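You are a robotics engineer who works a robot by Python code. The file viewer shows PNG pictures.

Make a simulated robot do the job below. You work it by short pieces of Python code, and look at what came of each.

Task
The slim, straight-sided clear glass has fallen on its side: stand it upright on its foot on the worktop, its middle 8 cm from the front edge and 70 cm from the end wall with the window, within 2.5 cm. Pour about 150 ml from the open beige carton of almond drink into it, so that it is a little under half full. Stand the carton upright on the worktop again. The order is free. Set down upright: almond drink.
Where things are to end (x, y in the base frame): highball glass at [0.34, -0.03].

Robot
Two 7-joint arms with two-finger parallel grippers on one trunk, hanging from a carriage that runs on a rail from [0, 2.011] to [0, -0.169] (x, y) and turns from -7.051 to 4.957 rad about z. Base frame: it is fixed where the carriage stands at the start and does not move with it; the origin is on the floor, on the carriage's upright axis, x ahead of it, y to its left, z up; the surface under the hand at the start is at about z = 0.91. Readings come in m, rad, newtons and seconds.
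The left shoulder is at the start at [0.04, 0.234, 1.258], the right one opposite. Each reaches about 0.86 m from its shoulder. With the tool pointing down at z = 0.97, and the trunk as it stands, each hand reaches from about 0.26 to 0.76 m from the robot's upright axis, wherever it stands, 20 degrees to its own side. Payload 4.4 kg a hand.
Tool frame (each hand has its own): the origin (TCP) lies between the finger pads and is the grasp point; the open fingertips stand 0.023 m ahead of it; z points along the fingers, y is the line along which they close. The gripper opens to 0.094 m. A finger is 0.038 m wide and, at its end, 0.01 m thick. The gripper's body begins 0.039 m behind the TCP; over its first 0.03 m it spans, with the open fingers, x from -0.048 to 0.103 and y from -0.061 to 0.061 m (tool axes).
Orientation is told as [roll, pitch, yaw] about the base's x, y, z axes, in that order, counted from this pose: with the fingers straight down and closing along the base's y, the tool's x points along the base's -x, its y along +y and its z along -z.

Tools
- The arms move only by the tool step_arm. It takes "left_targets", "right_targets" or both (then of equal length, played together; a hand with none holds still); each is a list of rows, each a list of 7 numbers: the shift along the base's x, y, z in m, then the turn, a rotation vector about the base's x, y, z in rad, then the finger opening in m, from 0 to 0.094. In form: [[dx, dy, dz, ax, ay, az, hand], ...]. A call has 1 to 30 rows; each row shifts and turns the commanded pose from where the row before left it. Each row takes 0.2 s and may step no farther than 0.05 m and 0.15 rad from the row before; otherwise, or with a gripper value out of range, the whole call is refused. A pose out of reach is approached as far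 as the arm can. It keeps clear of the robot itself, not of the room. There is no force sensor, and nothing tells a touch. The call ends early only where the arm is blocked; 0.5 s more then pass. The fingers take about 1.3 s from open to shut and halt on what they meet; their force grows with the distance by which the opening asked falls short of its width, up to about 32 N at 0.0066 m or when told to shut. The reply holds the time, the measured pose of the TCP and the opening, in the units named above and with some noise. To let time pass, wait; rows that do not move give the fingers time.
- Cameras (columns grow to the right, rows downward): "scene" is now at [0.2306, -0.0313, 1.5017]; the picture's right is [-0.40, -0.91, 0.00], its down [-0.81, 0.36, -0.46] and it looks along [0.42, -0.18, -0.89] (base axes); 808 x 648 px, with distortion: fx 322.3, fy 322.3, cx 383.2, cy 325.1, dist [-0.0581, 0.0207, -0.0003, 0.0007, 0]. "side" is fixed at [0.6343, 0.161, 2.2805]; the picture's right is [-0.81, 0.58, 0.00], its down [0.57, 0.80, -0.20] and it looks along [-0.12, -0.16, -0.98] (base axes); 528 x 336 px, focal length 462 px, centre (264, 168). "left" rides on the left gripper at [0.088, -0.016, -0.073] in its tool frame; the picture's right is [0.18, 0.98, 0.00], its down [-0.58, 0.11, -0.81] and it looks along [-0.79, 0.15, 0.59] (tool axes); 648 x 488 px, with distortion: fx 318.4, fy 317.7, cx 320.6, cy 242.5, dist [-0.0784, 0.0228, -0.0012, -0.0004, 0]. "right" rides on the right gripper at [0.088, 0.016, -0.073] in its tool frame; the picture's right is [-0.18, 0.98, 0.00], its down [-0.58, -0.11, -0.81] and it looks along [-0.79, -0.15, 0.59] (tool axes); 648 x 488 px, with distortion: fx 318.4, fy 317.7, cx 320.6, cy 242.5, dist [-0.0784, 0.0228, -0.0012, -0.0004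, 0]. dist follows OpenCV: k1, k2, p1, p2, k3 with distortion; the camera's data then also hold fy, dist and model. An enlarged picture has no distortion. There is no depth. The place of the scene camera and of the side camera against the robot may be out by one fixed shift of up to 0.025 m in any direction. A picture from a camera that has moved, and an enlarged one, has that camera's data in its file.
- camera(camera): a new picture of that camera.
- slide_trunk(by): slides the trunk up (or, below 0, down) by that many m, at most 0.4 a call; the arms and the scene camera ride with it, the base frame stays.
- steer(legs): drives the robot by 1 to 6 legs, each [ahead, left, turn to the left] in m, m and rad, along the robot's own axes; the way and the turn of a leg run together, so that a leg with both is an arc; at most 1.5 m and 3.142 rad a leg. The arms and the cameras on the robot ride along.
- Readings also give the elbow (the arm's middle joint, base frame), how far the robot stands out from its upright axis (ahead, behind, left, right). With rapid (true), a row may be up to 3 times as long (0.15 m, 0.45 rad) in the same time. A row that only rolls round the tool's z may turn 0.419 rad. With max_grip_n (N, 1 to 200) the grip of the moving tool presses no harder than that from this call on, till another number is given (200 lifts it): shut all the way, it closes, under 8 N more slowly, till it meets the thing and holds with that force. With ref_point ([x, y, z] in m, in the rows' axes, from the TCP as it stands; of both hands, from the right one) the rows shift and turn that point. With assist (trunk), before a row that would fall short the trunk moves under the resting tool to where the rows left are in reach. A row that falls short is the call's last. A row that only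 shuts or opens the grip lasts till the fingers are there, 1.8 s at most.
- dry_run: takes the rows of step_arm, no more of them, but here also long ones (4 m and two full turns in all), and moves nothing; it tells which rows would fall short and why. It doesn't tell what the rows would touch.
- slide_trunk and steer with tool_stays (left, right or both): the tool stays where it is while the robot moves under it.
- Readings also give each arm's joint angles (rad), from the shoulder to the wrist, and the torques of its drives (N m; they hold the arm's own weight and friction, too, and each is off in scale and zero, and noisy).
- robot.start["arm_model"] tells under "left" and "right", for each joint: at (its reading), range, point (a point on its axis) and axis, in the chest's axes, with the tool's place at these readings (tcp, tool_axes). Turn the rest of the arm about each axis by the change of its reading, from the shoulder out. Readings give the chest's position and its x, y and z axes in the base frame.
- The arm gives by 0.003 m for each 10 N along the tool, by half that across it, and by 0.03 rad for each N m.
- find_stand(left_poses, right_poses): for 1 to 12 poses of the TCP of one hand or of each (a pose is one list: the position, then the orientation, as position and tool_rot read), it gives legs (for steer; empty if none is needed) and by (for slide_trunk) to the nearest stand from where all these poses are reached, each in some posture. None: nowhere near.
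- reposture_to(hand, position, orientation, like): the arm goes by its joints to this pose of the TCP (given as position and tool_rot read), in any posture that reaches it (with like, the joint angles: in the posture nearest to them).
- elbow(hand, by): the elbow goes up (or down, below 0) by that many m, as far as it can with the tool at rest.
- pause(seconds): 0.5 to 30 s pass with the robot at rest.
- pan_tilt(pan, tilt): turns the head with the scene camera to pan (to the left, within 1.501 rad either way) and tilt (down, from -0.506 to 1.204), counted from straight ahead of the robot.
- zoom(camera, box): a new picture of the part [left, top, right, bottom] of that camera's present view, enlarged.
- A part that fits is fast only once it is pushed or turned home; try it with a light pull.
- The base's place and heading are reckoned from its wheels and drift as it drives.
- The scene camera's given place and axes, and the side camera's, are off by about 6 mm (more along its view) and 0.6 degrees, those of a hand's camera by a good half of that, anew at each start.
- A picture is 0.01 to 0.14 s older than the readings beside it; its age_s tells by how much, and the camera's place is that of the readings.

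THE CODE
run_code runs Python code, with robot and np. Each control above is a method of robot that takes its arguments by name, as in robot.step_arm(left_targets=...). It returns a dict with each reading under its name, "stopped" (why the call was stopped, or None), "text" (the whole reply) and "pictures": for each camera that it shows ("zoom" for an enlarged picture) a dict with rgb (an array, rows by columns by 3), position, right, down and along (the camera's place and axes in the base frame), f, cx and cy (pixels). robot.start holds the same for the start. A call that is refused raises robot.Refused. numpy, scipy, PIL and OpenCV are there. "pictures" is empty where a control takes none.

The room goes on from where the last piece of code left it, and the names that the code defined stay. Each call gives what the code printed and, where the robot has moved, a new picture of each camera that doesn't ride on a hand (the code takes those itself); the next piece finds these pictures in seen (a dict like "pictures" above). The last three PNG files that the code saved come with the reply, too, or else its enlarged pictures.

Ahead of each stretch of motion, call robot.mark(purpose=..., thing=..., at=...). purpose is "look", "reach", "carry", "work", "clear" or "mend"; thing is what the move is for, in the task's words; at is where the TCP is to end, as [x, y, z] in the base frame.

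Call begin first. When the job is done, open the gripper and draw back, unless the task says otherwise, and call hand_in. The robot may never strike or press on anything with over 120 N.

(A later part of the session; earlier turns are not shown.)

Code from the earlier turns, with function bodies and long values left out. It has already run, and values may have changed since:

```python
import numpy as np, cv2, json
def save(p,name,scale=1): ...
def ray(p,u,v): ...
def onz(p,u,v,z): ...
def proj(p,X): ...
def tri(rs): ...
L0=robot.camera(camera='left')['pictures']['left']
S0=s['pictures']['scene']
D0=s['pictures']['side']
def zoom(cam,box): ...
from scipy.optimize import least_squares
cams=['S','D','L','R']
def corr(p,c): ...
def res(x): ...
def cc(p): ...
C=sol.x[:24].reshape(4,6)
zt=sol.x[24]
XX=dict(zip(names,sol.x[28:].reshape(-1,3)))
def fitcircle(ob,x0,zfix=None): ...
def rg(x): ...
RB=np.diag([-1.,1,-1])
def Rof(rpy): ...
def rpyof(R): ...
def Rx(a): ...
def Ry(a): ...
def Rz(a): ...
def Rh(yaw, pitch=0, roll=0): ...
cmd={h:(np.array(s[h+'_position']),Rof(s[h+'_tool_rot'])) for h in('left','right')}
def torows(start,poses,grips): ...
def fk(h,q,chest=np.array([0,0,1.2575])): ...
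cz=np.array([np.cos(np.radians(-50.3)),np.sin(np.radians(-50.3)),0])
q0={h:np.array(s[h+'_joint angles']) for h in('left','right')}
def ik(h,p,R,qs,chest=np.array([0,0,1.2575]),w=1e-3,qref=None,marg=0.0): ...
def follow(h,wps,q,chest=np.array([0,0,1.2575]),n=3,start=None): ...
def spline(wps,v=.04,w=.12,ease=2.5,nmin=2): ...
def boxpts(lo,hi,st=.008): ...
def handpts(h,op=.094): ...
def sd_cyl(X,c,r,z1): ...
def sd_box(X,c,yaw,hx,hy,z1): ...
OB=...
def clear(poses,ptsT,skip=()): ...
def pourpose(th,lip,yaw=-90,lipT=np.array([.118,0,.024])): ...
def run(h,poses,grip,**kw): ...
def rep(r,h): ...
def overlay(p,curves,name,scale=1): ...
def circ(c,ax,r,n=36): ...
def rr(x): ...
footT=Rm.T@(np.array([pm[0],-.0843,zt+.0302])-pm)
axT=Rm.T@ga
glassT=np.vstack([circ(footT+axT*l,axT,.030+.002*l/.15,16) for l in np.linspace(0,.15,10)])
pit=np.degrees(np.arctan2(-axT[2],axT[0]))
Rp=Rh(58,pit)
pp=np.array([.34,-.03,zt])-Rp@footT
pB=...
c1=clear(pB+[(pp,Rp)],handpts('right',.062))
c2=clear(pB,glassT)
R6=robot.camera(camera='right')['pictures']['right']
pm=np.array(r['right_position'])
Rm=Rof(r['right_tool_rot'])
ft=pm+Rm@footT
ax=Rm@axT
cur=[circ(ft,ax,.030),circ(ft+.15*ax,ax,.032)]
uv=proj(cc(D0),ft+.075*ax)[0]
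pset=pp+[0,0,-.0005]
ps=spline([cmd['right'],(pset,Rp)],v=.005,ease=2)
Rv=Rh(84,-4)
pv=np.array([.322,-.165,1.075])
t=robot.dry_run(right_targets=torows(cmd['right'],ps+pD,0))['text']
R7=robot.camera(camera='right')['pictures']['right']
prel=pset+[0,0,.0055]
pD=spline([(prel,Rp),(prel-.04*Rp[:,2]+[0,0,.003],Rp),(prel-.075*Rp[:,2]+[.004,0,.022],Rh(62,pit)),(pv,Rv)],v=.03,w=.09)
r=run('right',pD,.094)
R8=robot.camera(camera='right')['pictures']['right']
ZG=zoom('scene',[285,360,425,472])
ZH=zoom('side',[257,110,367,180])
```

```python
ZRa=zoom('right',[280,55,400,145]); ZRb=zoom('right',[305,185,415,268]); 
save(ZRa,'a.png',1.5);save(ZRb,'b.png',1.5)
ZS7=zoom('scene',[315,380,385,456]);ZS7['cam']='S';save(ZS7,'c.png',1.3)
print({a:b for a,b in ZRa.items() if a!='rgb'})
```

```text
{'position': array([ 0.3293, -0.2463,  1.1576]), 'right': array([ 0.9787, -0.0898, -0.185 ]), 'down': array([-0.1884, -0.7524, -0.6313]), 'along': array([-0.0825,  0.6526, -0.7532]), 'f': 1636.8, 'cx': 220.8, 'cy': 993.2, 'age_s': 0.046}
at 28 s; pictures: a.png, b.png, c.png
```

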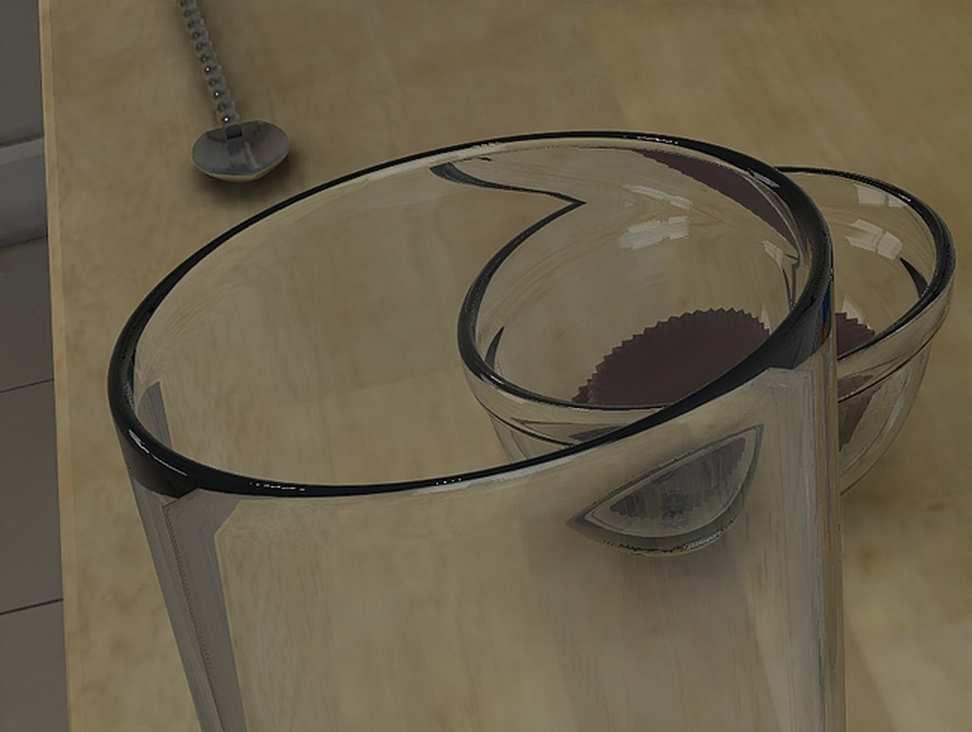

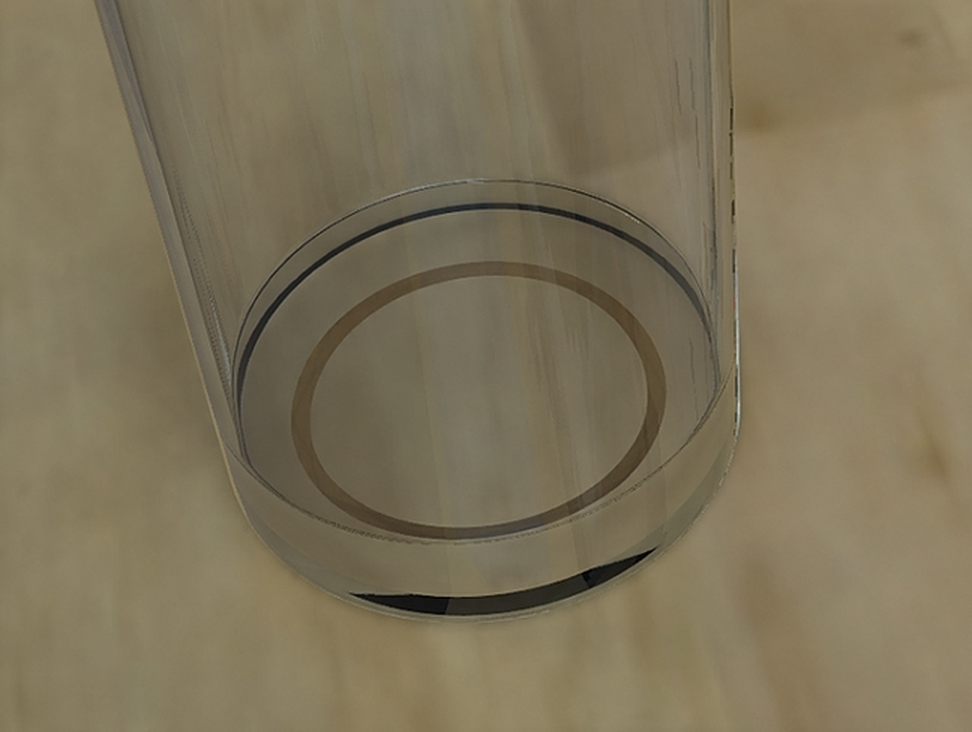

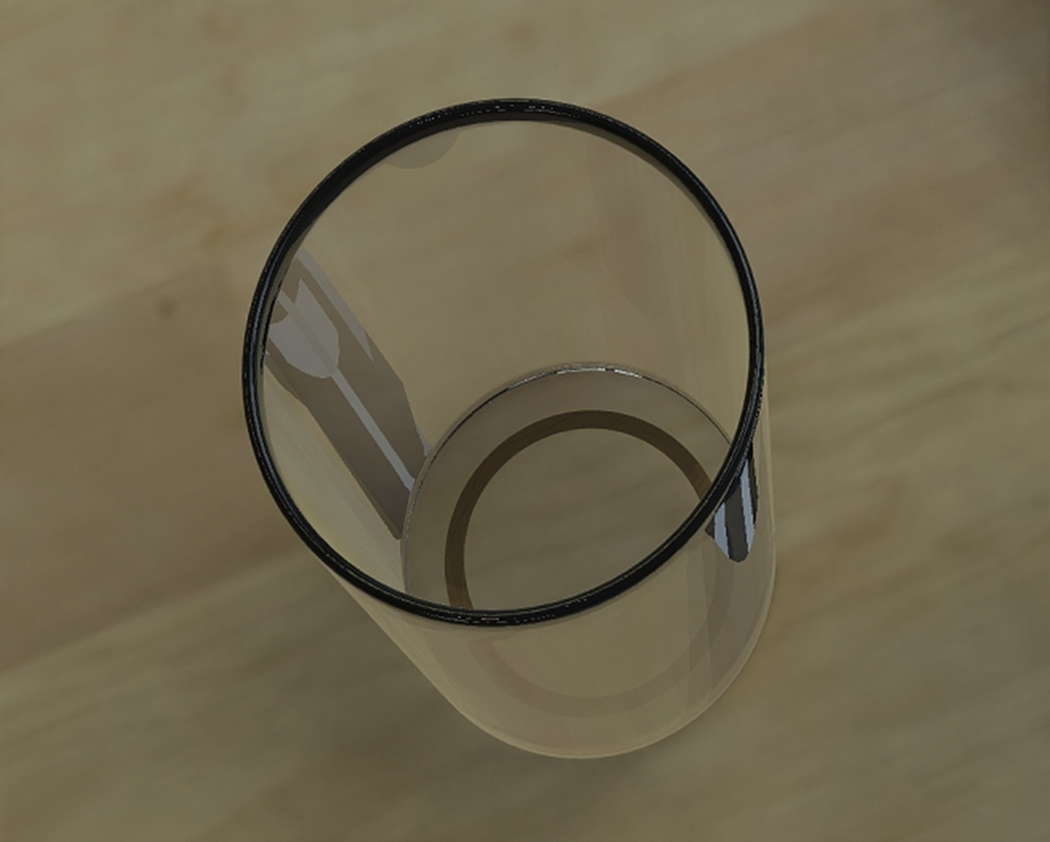

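```python
def handcorr(p,h,Rtool):
    c=C[cams.index('R' if h=='right' else 'L')]; T=Rtool@RB.T
    return corr(p,np.r_[T@c[:3],T@c[3:]])
Rv_m=Rof(r['right_tool_rot'])
Ra=handcorr(ZRa,'right',Rv_m);Rb=handcorr(ZRb,'right',Rv_m)
def sc(p,l,k): return [(p,(u+.5)/k-.5,(v+.5)/k-.5) for u,v in l]
rimS=sc(cc(ZS7),[(520,98),(680,160),(763,345),(700,527),(490,627),(320,563),(242,380),(310,195)],1.3)
rimR=sc(Ra,[(108,385),(160,285),(300,193),(450,145),(590,131),(740,153),(831,240)],1.5)
rimD=sc(cc(ZH),[(402,138),(488,218),(400,303),(318,218)],1.5)
for nm,ob in [('S+R',rimS+rimR),('all',rimS+rimR+rimD),('S+D',rimS+rimD)]: print(nm,fitcircle(ob,[.34,-.03,1.06,.032]))
for z in(1.058,1.062):
    print(z,[fitcircle(ob,[.34,-.03,z,.032],z)[0] for ob in(rimS,rimR,rimD)])
rimSi=sc(cc(ZS7),[(520,116),(668,174),(748,345),(690,513),(490,610),(332,550),(258,380),(323,207)],1.3)
print('inner rim',fitcircle(rimSi,[.34,-.03,1.06,.03],1.06))
flS=sc(cc(ZS7),[(590,365),(680,395),(480,405),(425,465),(403,540)],1.3)
flR=sc(Rb,[(480,179),(600,200),(690,270),(719,380),(360,207),(270,280),(232,380),(243,455),(330,522),(460,542),(620,500)],1.5)
ftR=sc(Rb,[(465,623),(350,603),(270,550),(600,595),(700,515)],1.5)
ftS=sc(cc(ZS7),[(580,758),(490,733),(690,722),(760,635),(775,570)],1.3)
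print('floor',fitcircle(flS+flR,[.34,-.03,.925,.028]),'foot',fitcircle(ftS+ftR,[.34,-.03,.91,.03]))
# heights in the right camera alone, with the axis fixed by the rim
g0=fitcircle(rimS+rimR,[.34,-.03,1.06,.032])[0]
def fitz(ob,c,z0,r0):
    o=least_squares(lambda x:[np.linalg.norm(onz(p,u,v,x[0])[:2]-c)-x[1] for p,u,v in ob],[z0,r0]);return o.x,np.abs(o.fun).max()
print(fitz(rimR,g0[:2],1.06,.03),fitz(flR,g0[:2],.92,.03),fitz(ftR,g0[:2],.91,.03))
```

```text
S+R (array([ 0.3399, -0.0278,  1.0591,  0.0322]), np.float64(0.0023370164287113034))
all (array([ 0.3394, -0.0275,  1.0591,  0.0321]), np.float64(0.0028387345373532893))
S+D (array([ 0.3377, -0.0275,  1.0585,  0.0321]), np.float64(0.0007884351145479168))
1.058 [array([ 0.3379, -0.0279,  2.1701,  0.0321]), array([ 0.3423, -0.0251,  1.058 ,  0.0324]), array([ 0.3373, -0.0267,  1.058 ,  0.0321])]
1.062 [array([ 0.337 , -0.0279,  1.062 ,  0.0318]), array([ 0.3418, -0.0339,  1.061 ,  0.0311]), array([ 0.3382, -0.0261,  1.062 ,  0.032 ])]
inner rim (array([ 0.3372, -0.0279,  1.061 ,  0.0299]), np.float64(0.00012617050529846116))
floor (array([ 0.3414, -0.0275,  0.9196,  0.0274]), np.float64(0.0033882200516771495)) foot (array([ 0.3421, -0.0271,  0.9136,  0.0342]), np.float64(0.0020748455615550304))
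(array([1.0593, 0.032 ]), np.float64(0.002418825884036538)) (array([0.9202, 0.0282]), np.float64(0.003411239633910261)) (array([0.9074, 0.0296]), np.float64(0.002450616393709859))
at 28 s; pictures: none, as the robot has not moved
```

```python
GC=np.array([.340,-.0275]); OB['glass']=lambda X:sd_cyl(X,GC,.033,1.06)
Lc=cc(L0)
print('shaker base',onz(Lc,772/1.5,135/1.5,zt),onz(cc(S0),35,395,zt)); 
for z in (1.05,1.08,1.11): print(z,onz(Lc,826/1.5,203/1.5,z),onz(Lc,889/1.5,195/1.5,z))
print('pb',onz(Lc,615/1.5,250/1.5,zt),onz(cc(S0),88,292,zt),'choc',onz(cc(S0),40,480,.95))
OB['shaker']=lambda X:sd_cyl(X,[.63,.525],.06,1.13); OB['pb']=lambda X:sd_cyl(X,[.83,.39],.045,1.04); OB['choc']=lambda X:sd_cyl(X,[.45,.45],.05,.95)
OB['shelf']=lambda X:np.linalg.norm(np.maximum(np.stack([.69-X[:,0],.07-X[:,1],1.5-X[:,2]],1),0),axis=1)
cy_=-50.3; cp=8; Rc=Rh(cy_,cp); cC=np.array([.7025,.128,.997])
pc=cC-.0165*cz; prec=pc-.085*cz+[0,0,.015]
pE=spline([cmd['left'],([.545,.235,1.25],Rh(235,62)),([.595,.258,1.11],Rh(292,26)),(prec,Rc)],v=.04,w=.125,ease=3)
print(len(pE),clear(pE,handpts('left')),clear(spline([(prec,Rc),(pc,Rc)],v=.01),handpts('left')))
print(robot.dry_run(left_targets=torows(cmd['left'],pE+[(pc,Rc)],.094))['text'])
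follow('left',pE[2::3]+[(pc,Rc)],q0['left']);
```

```text
shaker base [0.6178 0.5176 0.9084] [0.6279 0.5128 0.9084]
1.05 [0.6127 0.514  1.05  ] [0.5911 0.57   1.05  ]
1.08 [0.5973 0.4846 1.08  ] [0.5774 0.5363 1.08  ]
1.11 [0.582  0.4551 1.11  ] [0.5638 0.5026 1.11  ]
pb [0.8196 0.404  0.9084] [0.8401 0.4199 0.9084] choc [0.4473 0.4561 0.95  ]
25 {'cup': (0.053, 24), 'bowl': (0.023, 24), 'carton': (0.036, 24), 'shaker': (0.032, 19), 'choc': (0.06, 24), 'shelf': (0.045, 6)} {'table': (0.047, 11), 'cup': (0.053, 3), 'bowl': (0.016, 10), 'carton': (0.006, 11)}
every row is in reach
[0.506 0.164 1.351] q [ 1.95  0.58 -1.41  1.54 -1.15  1.95 -1.89] e 0.0000 elb [0.34 0.41 1.39] wr [0.52 0.17 1.51]
[0.522 0.201 1.311] q [ 1.88  0.66 -1.45  1.49 -1.07  1.91 -1.68] e 0.0000 elb [0.34 0.44 1.36] wr [0.56 0.22 1.47]
[0.538 0.228 1.268] q [ 1.8   0.74 -1.48  1.45 -1.    1.81 -1.48] e 0.0000 elb [0.33 0.46 1.33] wr [0.58 0.28 1.42]
[0.554 0.242 1.226] q [ 1.7   0.82 -1.48  1.45 -0.93  1.62 -1.29] e 0.0000 elb [0.32 0.49 1.3 ] wr [0.59 0.32 1.36]
[0.567 0.251 1.188] q [ 1.59  0.92 -1.47  1.5  -0.88  1.34 -1.13] e 0.0000 elb [0.29 0.51 1.27] wr [0.58 0.36 1.3 ]
[0.582 0.257 1.145] q [ 1.44  1.01 -1.45  1.58 -0.83  0.97 -1.06] e 0.0000 elb [0.26 0.54 1.23] wr [0.56 0.39 1.24]
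[0.605 0.251 1.085] q [ 1.2   1.02 -1.36  1.62 -0.73  0.55 -1.16] e 0.0000 elb [0.25 0.54 1.18] wr [0.54 0.39 1.14]
[0.635 0.209 1.017] q [ 0.85  0.84 -1.1   1.53 -0.64  0.29 -1.42] e 0.0000 elb [0.25 0.49 1.09] wr [0.53 0.33 1.04]
[0.692 0.141 0.997] q [ 0.91  0.59 -1.11  1.28 -0.67  0.29 -1.46] e 0.0000 elb [0.31 0.42 1.07] wr [0.59 0.26 1.02]
at 28 s; pictures: scene, side
```

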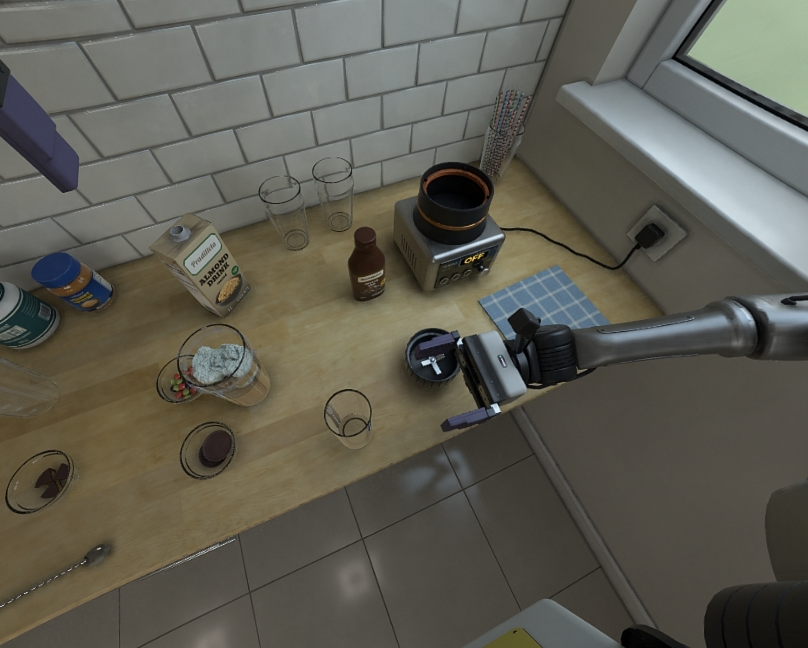

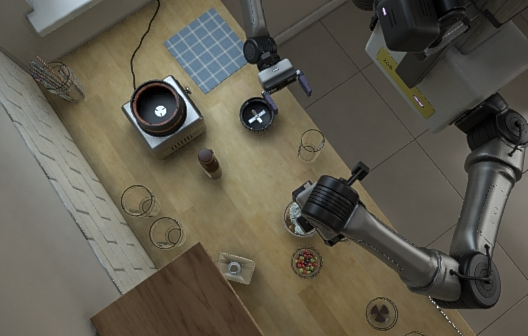

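```python
OB['shaker']=lambda X:sd_cyl(X,[.617,.516],.065,1.07)
pE=spline([cmd['left'],([.53,.225,1.24],Rh(235,62)),([.59,.255,1.11],Rh(292,26)),(prec,Rc)],v=.04,w=.13,ease=3)
print(len(pE),clear(pE,handpts('left')))
robot.mark(purpose='reach',thing='carton of almond drink',at=pc.tolist())
r=run('left',pE,.094); rep(r,'left')
L1=robot.camera(camera='left')['pictures']['left']
Rl=Rof(r['left_tool_rot']); L1c=handcorr(L1,'left',Rl)
def seg(a,b,n=14): return np.array(a)+np.linspace(0,1,n)[:,None]*(np.array(b)-np.array(a))
top=[XX[k] for k in('tFL','tFR','tBR','tBL')]; bot=[np.r_[t[:2],zt] for t in top]
cur=[seg(top[0],bot[0],30),seg(top[3],bot[3],30),seg(bot[0],bot[3])]
overlay(L1c,cur,'l1.png',1.5)
ZG=zoom('scene',[110,190,270,330]); save(ZG,'zg.png')
```

```text
24 {'cup': (0.05, 19), 'bowl': (0.023, 23), 'carton': (0.036, 23), 'shaker': (0.035, 20), 'choc': (0.06, 23), 'shelf': (0.059, 6)}
t 33.6 left [0.6378 0.2055 1.0112] err [ 0.0001 -0.0006 -0.0008] rot err deg [-0.07  0.1  -0.03] w 0.0939 
 q [0.88, 0.836, -1.152, 1.524, -0.456, 0.255, -1.588] tau [15.75, 4.38, 8.84, 4.43, -0.03, 0.08, -0.03] elb [0.2598, 0.4918, 1.0931] chest [-0.0001, -0.0009, 1.2576]
at 34 s; pictures: scene, side, l1.png, zg.png
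```

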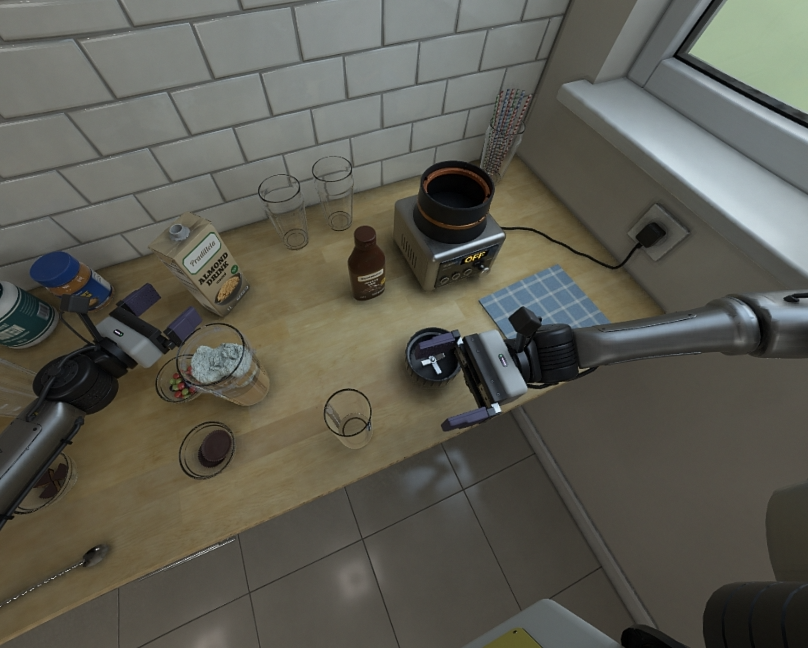

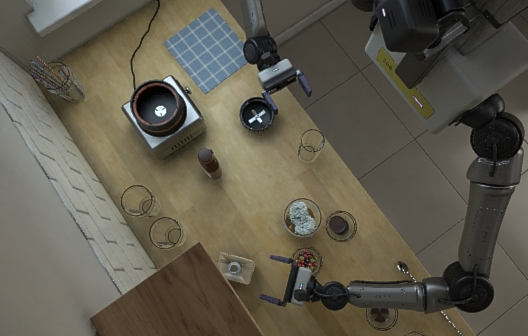

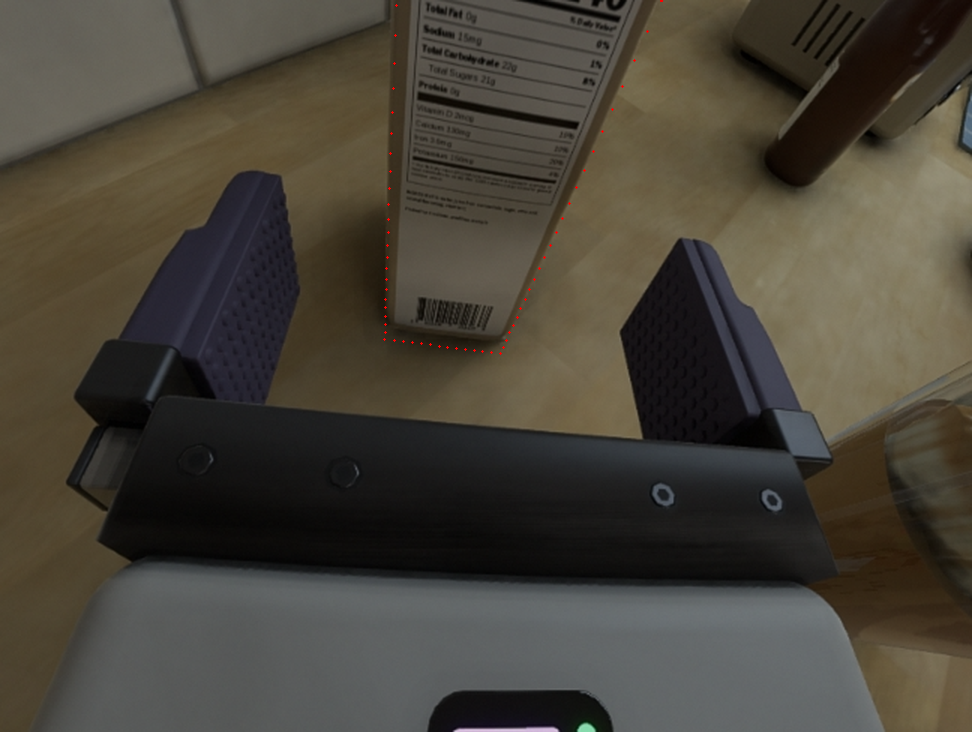

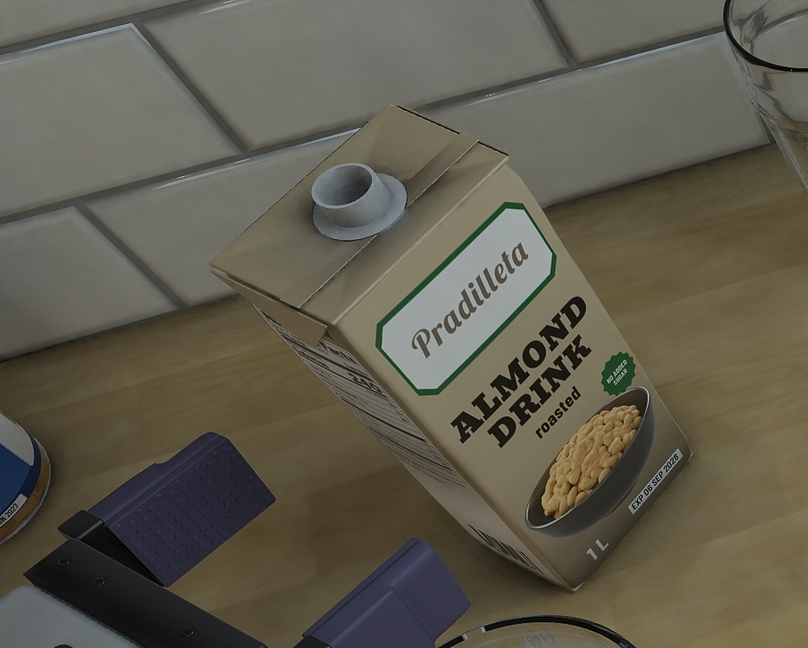

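```python
pc=cC-.015*cz
robot.mark(purpose='reach',thing='carton of almond drink',at=pc.tolist())
ps=spline([cmd['left'],(pc-.03*cz+[0,0,.003],Rc),(pc,Rc)],v=.022,ease=2)
r=run('left',ps+[ps[-1]]*3,[.094]*len(ps)+[0.0]*3,max_grip_n=200); rep(r,'left')
rgrip=r
L2=robot.camera(camera='left')['pictures']['left']; save(L2,'l2.png',1.5)
ZG=zoom('scene',[110,190,270,330]); ZG['cam']='S'; save(ZG,'zg.png'); ZGc0=ZG
ZH=zoom('side',[200,235,290,300]); ZH['cam']='D'; save(ZH,'zh.png',1.5); ZHc0=ZH
```

```text
t 36.5 left [0.6942 0.1392 0.9971] err [ 0.0013 -0.0003  0.0001] rot err deg [ 0.07 -0.07 -0.1 ] w 0.0595 
 q [0.956, 0.604, -1.189, 1.274, -0.499, 0.271, -1.587] tau [18.77, 2.72, 8.08, 4.92, 0.11, -0.2, 0.04] elb [0.3116, 0.421, 1.0785] chest [-0.0002, -0.0009, 1.2576]
at 37 s; pictures: scene, side, l2.png, zg.png, zh.png
```

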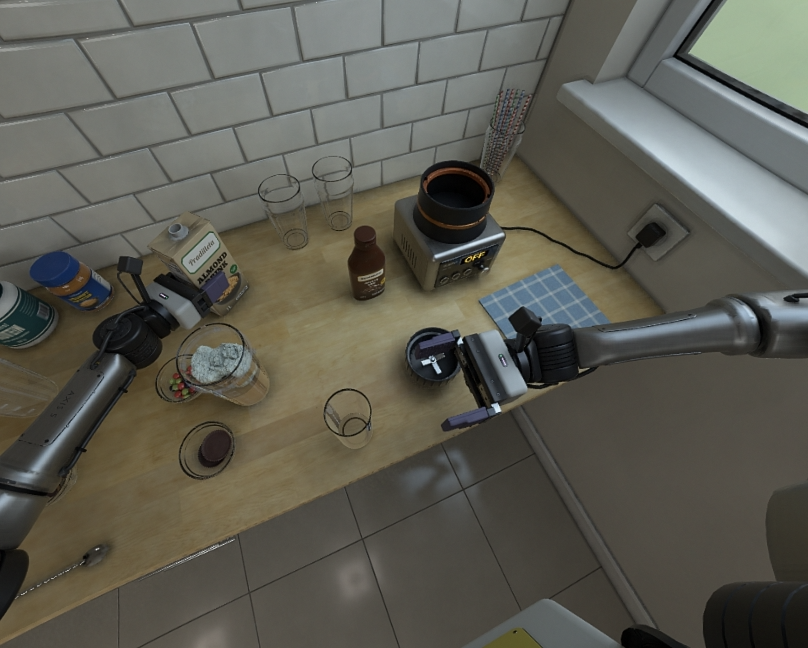

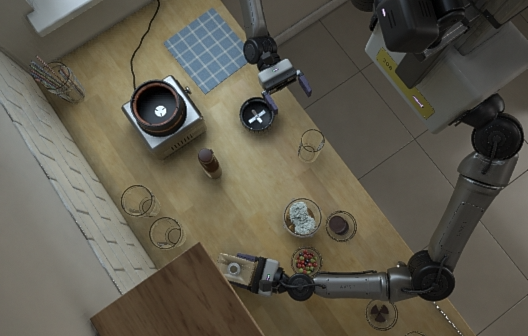

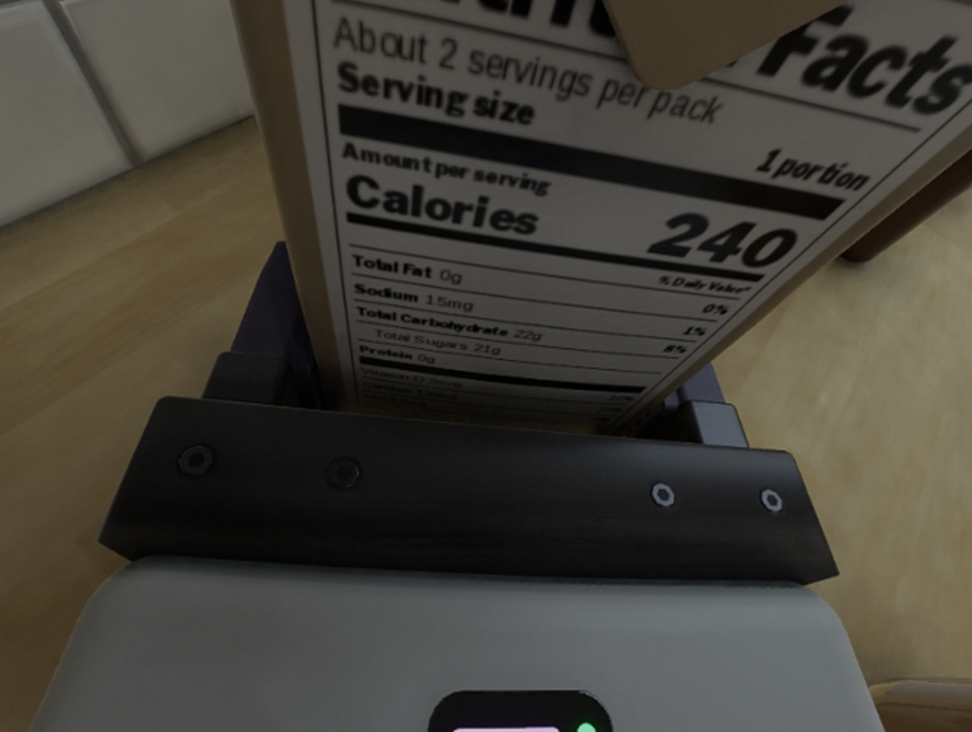

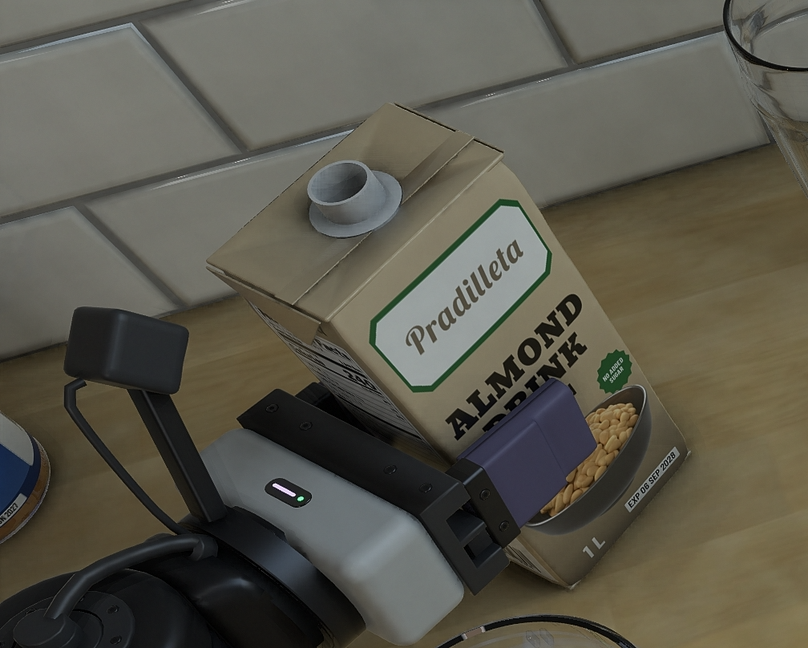

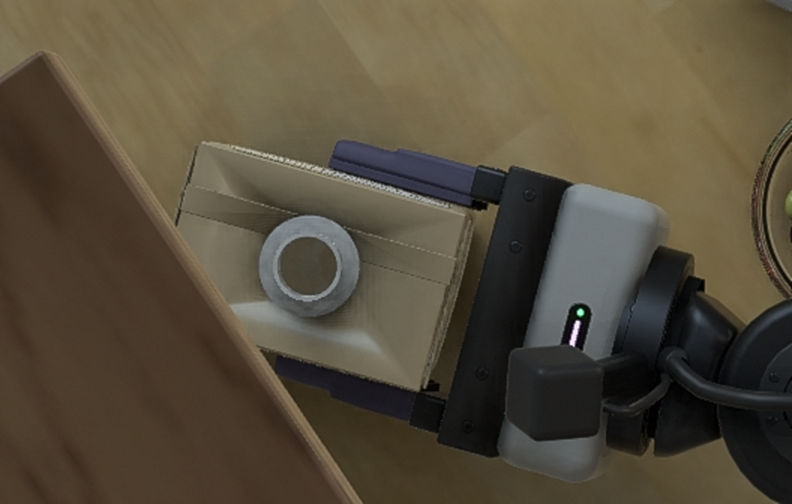

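```python
pmg=np.array(r['left_position']);Rmg=Rof(r['left_tool_rot'])
# carton frame: origin on its axis at the grip height; a: toward the far narrow side, up: its axis
robot.mark(purpose='carry',thing='carton of almond drink',at=[.34,.09,1.10])
r=run('left',spline([cmd['left'],(pc+[0,0,.02],Rc)],v=.008,ease=2),0.0); rep(r,'left')
L3=robot.camera(camera='left')['pictures']['left']; save(L3,'l3.png',1.5)
ZG=zoom('scene',[110,190,270,330]); ZG['cam']='S'; save(ZG,'zg.png')
def jac_z(h,q,pT):
    p,R,P=fk(h,q); X=p+R@pT; J=[]
    for i in range(7):
        q2=np.array(q,float);q2[i]+=1e-5; p2,R2_,_=fk(h,q2); J.append(((p2+R2_@pT)-X)[2]/1e-5)
    return np.array(J)
J=jac_z('left',r['left_joint angles'],np.array([0,0,.015]))
dt=np.array(r['left_joint torques'])-np.array(rgrip['left_joint torques']); print(J,dt,dt/J/9.81)
```

```text
t 37.9 left [0.692  0.1396 1.0157] err [-0.0009  0.0001 -0.0013] rot err deg [ 0.15  0.2  -0.32] w 0.0595 
 q [1.005, 0.628, -1.236, 1.314, -0.501, 0.241, -1.534] tau [22.15, 1.21, 10.19, 5.71, 0.21, -0.2, 0.06] elb [0.3133, 0.4323, 1.0951] chest [-0.0005, -0.0009, 1.2576]
[ 0.6626 -0.0574  0.4624  0.2069  0.0418 -0.0064 -0.    ] [ 3.38 -1.51  2.11  0.79  0.1   0.    0.02] [  0.52     2.6795   0.4651   0.3892   0.2441  -0.     -82.0464]
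at 38 s; pictures: scene, side, l3.png, zg.png
```

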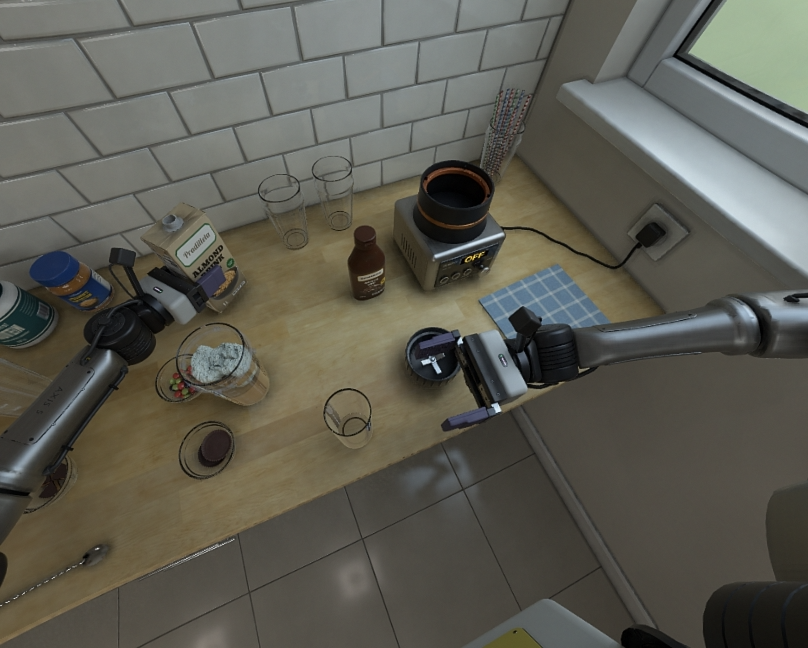

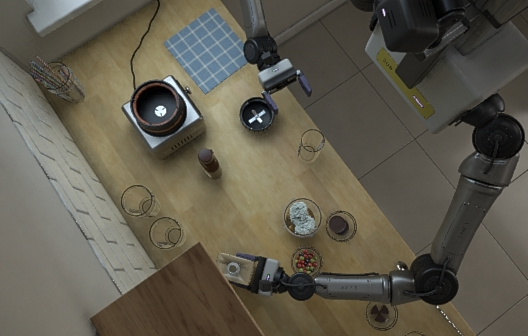

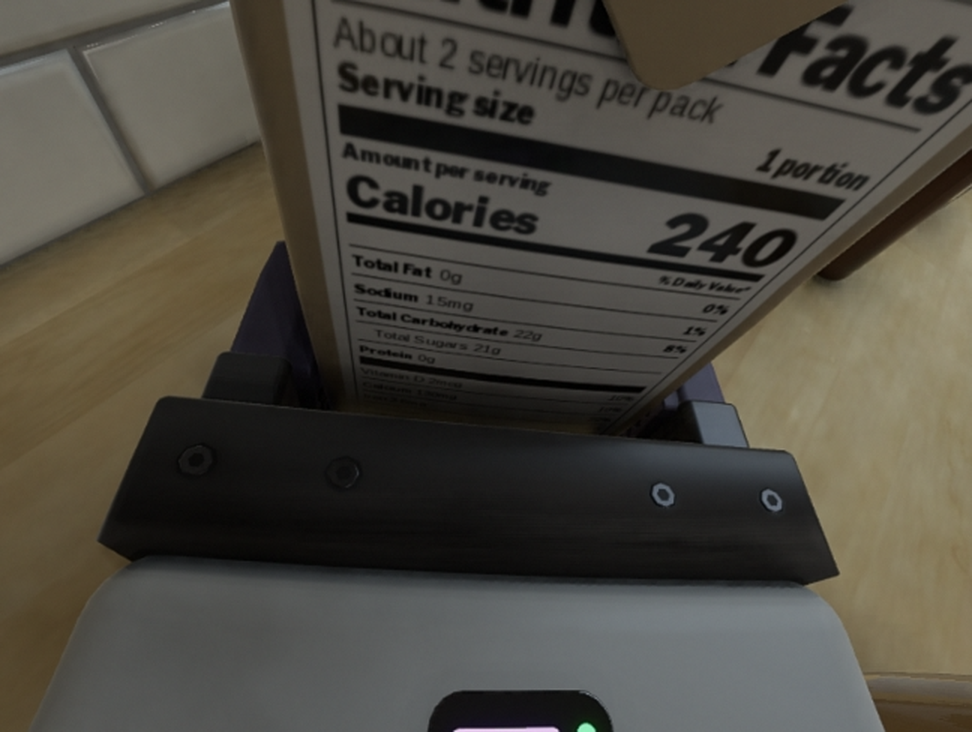

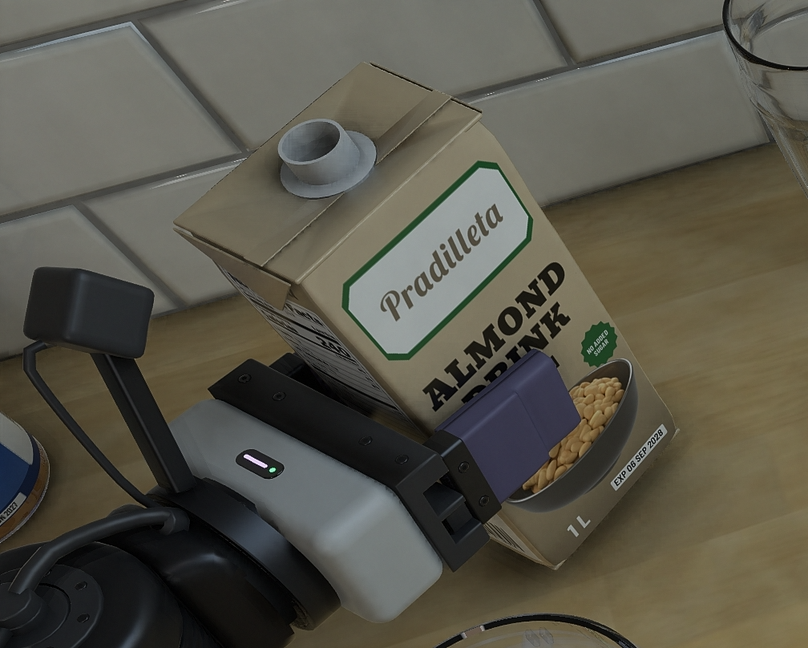

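```python
up=np.array([0,0,1.]); aT=Rc.T@cz; uT=Rc.T@up; bT=np.array([0,1.,0])
def cT(a,b,u): return (0.0139+a)*aT+b*bT+u*uT
lipT=cT(.0095,0,.115); spT=cT(0,0,.115)
cartT=np.array([cT(*p) for p in boxpts([-.045,-.03,-.089],[.045,.03,.103])]+[cT(.011*np.cos(t),.011*np.sin(t),.115) for t in np.linspace(0,6.28,12)])
LIP=np.array([GC[0],GC[1]+.011])
def ppose(th,lipxy=None,clr=.012):
    lipxy=LIP if lipxy is None else lipxy
    t=np.radians(th); z=1.059+clr+.035*np.sin(t)+.012*np.cos(t)+max(0,(.021+.035*np.cos(t)-.012*np.sin(t))/np.tan(t))*(th<90)
    if th>90: z=1.059+clr+.035
    R=Rh(-90,th+cp); return np.r_[lipxy,z]-R@lipT,R
for th in(45,55,65,75,85,90,95,105): print(th,ppose(th)[0],ppose(th)[0]+ppose(th)[1]@lipT)
wp=[cmd['left'],([.675,.14,1.10],Rh(-52,cp)),([.61,.135,1.18],Rh(-60,cp)),([.50,.12,1.197],Rh(-75,cp+2)),([.385,.11,1.18],Rh(-87,cp+14)),([.343,.103,1.125],Rh(-90,cp+38)),ppose(60)]
pF=spline(wp,v=.03,w=.085,ease=3)
print(len(pF),clear(pF,handpts('left',.06),skip=('carton',)),clear(pF[2:],cartT,skip=('carton',)))
pp_=[ppose(t) for t in(70,80,90,100,110)]
print(clear(pp_,cartT,skip=('carton',)),clear(pp_,handpts('left',.06),skip=('carton',)))
print(robot.dry_run(left_targets=torows(cmd['left'],pF+pp_,0))['text'])
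follow('left',pF[2::3]+pp_,np.array(r['left_joint angles']));
```

```text
45 [0.34   0.0814 1.0767] [ 0.34   -0.0165  1.1415]
55 [0.34   0.0911 1.0816] [ 0.34   -0.0165  1.1284]
65 [0.34   0.0976 1.092 ] [ 0.34   -0.0165  1.1194]
75 [0.34   0.1006 1.1057] [ 0.34   -0.0165  1.1129]
85 [0.34   0.1001 1.1213] [ 0.34   -0.0165  1.108 ]
90 [0.34   0.0985 1.1294] [ 0.34   -0.0165  1.106 ]
95 [0.34   0.096  1.1393] [ 0.34   -0.0165  1.106 ]
105 [0.34   0.0885 1.1584] [ 0.34   -0.0165  1.106 ]
27 {'cup': (0.038, 4), 'bowl': (0.04, 0)} {'cup': (0.016, 12), 'cookie': (0.045, 24), 'glass': (0.009, 24)}
{'glass': (0.01, 0)} {'cup': (0.046, 0)}
Traceback (most recent call last):
  File "code32", line 18, in <module>
    print(robot.dry_run(left_targets=torows(cmd['left'],pF+pp_,0))['text'])
          ~~~~~~~~~~~~~^^^^^^^^^^^^^^^^^^^^^^^^^^^^^^^^^^^^^^^^^^^
Refused: the rows must be a list of 1 to 30 entries
at 38 s; pictures: none, as the robot has not moved
```

```python
wp=[cmd['left'],([.675,.14,1.10],Rh(-52,cp)),([.615,.135,1.185],Rh(-60,cp)),([.50,.12,1.205],Rh(-75,cp+2)),([.385,.11,1.195],Rh(-87,cp+14)),([.342,.103,1.135],Rh(-90,cp+38)),ppose(60,clr=.015)]
pF=spline(wp,v=.031,w=.09,ease=3)
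print(len(pF),clear(pF,handpts('left',.06),skip=('carton',)),clear(pF[2:],cartT,skip=('carton',)))
print(robot.dry_run(left_targets=torows(cmd['left'],pF[1::2]+[pF[-1]]+pp_,0))['text'])
follow('left',pF[2::3]+pp_,np.array(r['left_joint angles']));
```

```text
26 {'cup': (0.038, 4), 'bowl': (0.041, 0)} {'cup': (0.029, 12), 'cookie': (0.048, 23), 'glass': (0.011, 23)}
every row is in reach
[0.686 0.14  1.063] q [ 1.13  0.7  -1.34  1.42 -0.49  0.18 -1.43] e 0.0000 elb [0.32 0.45 1.13] wr [0.58 0.26 1.09]
[0.652 0.139 1.148] q [ 1.38  0.81 -1.54  1.63 -0.45  0.15 -1.27] e 0.0000 elb [0.32 0.48 1.21] wr [0.56 0.27 1.17]
[0.577 0.13  1.196] q [ 1.5   0.93 -1.58  1.85 -0.44  0.23 -1.21] e 0.0000 elb [0.29 0.52 1.24] wr [0.51 0.28 1.22]
[0.485 0.119 1.205] q [ 1.57  1.03 -1.64  2.08 -0.47  0.32 -1.17] e 0.0000 elb [0.26 0.54 1.26] wr [0.45 0.27 1.24]
[0.395 0.111 1.197] q [ 1.81  1.09 -1.87  2.3  -0.63  0.36 -0.99] e 0.0000 elb [0.24 0.55 1.3 ] wr [0.38 0.26 1.25]
[0.354 0.106 1.166] q [ 2.1   0.98 -2.19  2.41 -0.88  0.36 -0.72] e 0.0000 elb [0.25 0.53 1.36] wr [0.35 0.24 1.26]
[0.341 0.102 1.126] q [ 2.33  0.7  -2.5   2.44 -1.07  0.24 -0.47] e 0.0000 elb [0.27 0.46 1.44] wr [0.34 0.21 1.25]
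[0.34  0.096 1.096] q [ 2.33  0.49 -2.52  2.42 -1.39  0.32 -0.06] e 0.0000 elb [0.3  0.39 1.47] wr [0.34 0.17 1.24]
[0.34  0.1   1.099] q [ 2.38  0.36 -2.49  2.4  -1.28  0.5  -0.04] e 0.0000 elb [0.3  0.35 1.5 ] wr [0.34 0.13 1.26]
[0.34  0.101 1.113] q [ 2.43  0.29 -2.44  2.36 -1.16  0.66 -0.07] e 0.0000 elb [0.3  0.32 1.52] wr [0.34 0.11 1.28]
[0.34  0.098 1.129] q [ 2.46  0.21 -2.39  2.32 -1.06  0.82 -0.09] e 0.0000 elb [0.29 0.29 1.53] wr [0.34 0.08 1.29]
[0.34  0.093 1.149] q [ 2.5   0.12 -2.35  2.26 -0.96  0.99 -0.12] e 0.0000 elb [0.28 0.26 1.54] wr [0.34 0.04 1.3 ]
[0.34  0.084 1.167] q [ 2.53  0.02 -2.32  2.19 -0.88  1.15 -0.14] e 0.0000 elb [0.27 0.22 1.55] wr [0.34 0.01 1.31]
at 38 s; pictures: scene, side
```

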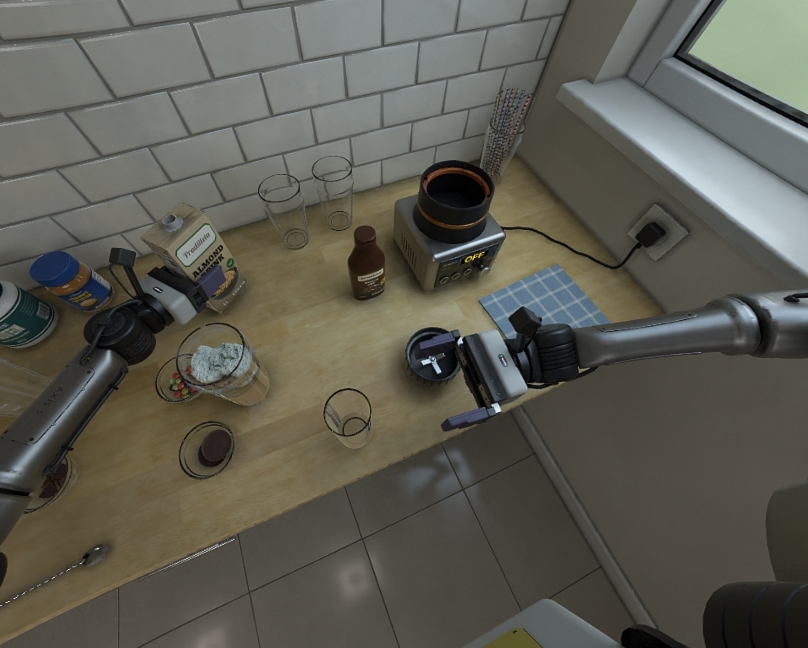

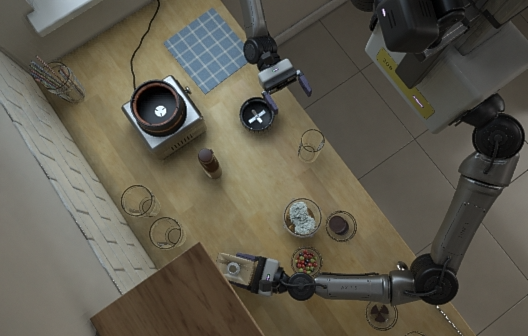

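```python
robot.mark(purpose='carry',thing='carton of almond drink',at=pF[-1][0].tolist())
r=run('left',pF,0.0); rep(r,'left')
def cartcur(r):
    p=np.array(r['left_position']);R=Rof(r['left_tool_rot'])
    return [circ(p+R@spT,R@uT,.0107,16)]+[seg(p+R@cT(*a),p+R@cT(*b),8) for a,b in[((.0445,-.029,.103),(.0445,.029,.103)),((.0445,-.029,.103),(-.0445,-.029,.103)),((.0445,.029,.103),(-.0445,.029,.103))]]
rimc=circ(np.r_[GC,1.059],up,.032)
R9=robot.camera(camera='right')['pictures']['right']; R9c=handcorr(R9,'right',Rv_m)
overlay(R9c,cartcur(r)+[rimc],'a.png',1.5)
ZG=zoom('scene',[270,340,410,470]);ZG['cam']='S'; overlay(cc(ZG),cartcur(r)+[rimc],'b.png')
L4=robot.camera(camera='left')['pictures']['left']; save(L4,'l4.png',1.5)
```

```text
t 43.6 left [0.341  0.0931 1.089 ] err [ 0.001  -0.0017 -0.0003] rot err deg [-0.06 -0.27 -0.28] w 0.0595 
 q [2.351, 0.401, -2.55, 2.412, -1.405, 0.302, -0.009] tau [14.39, -2.4, 4.66, -0.99, -0.29, -0.61, 0.06] elb [0.3069, 0.3635, 1.4877] chest [-0.0006, -0.0011, 1.2601]
at 44 s; pictures: scene, side, a.png, b.png, l4.png
```

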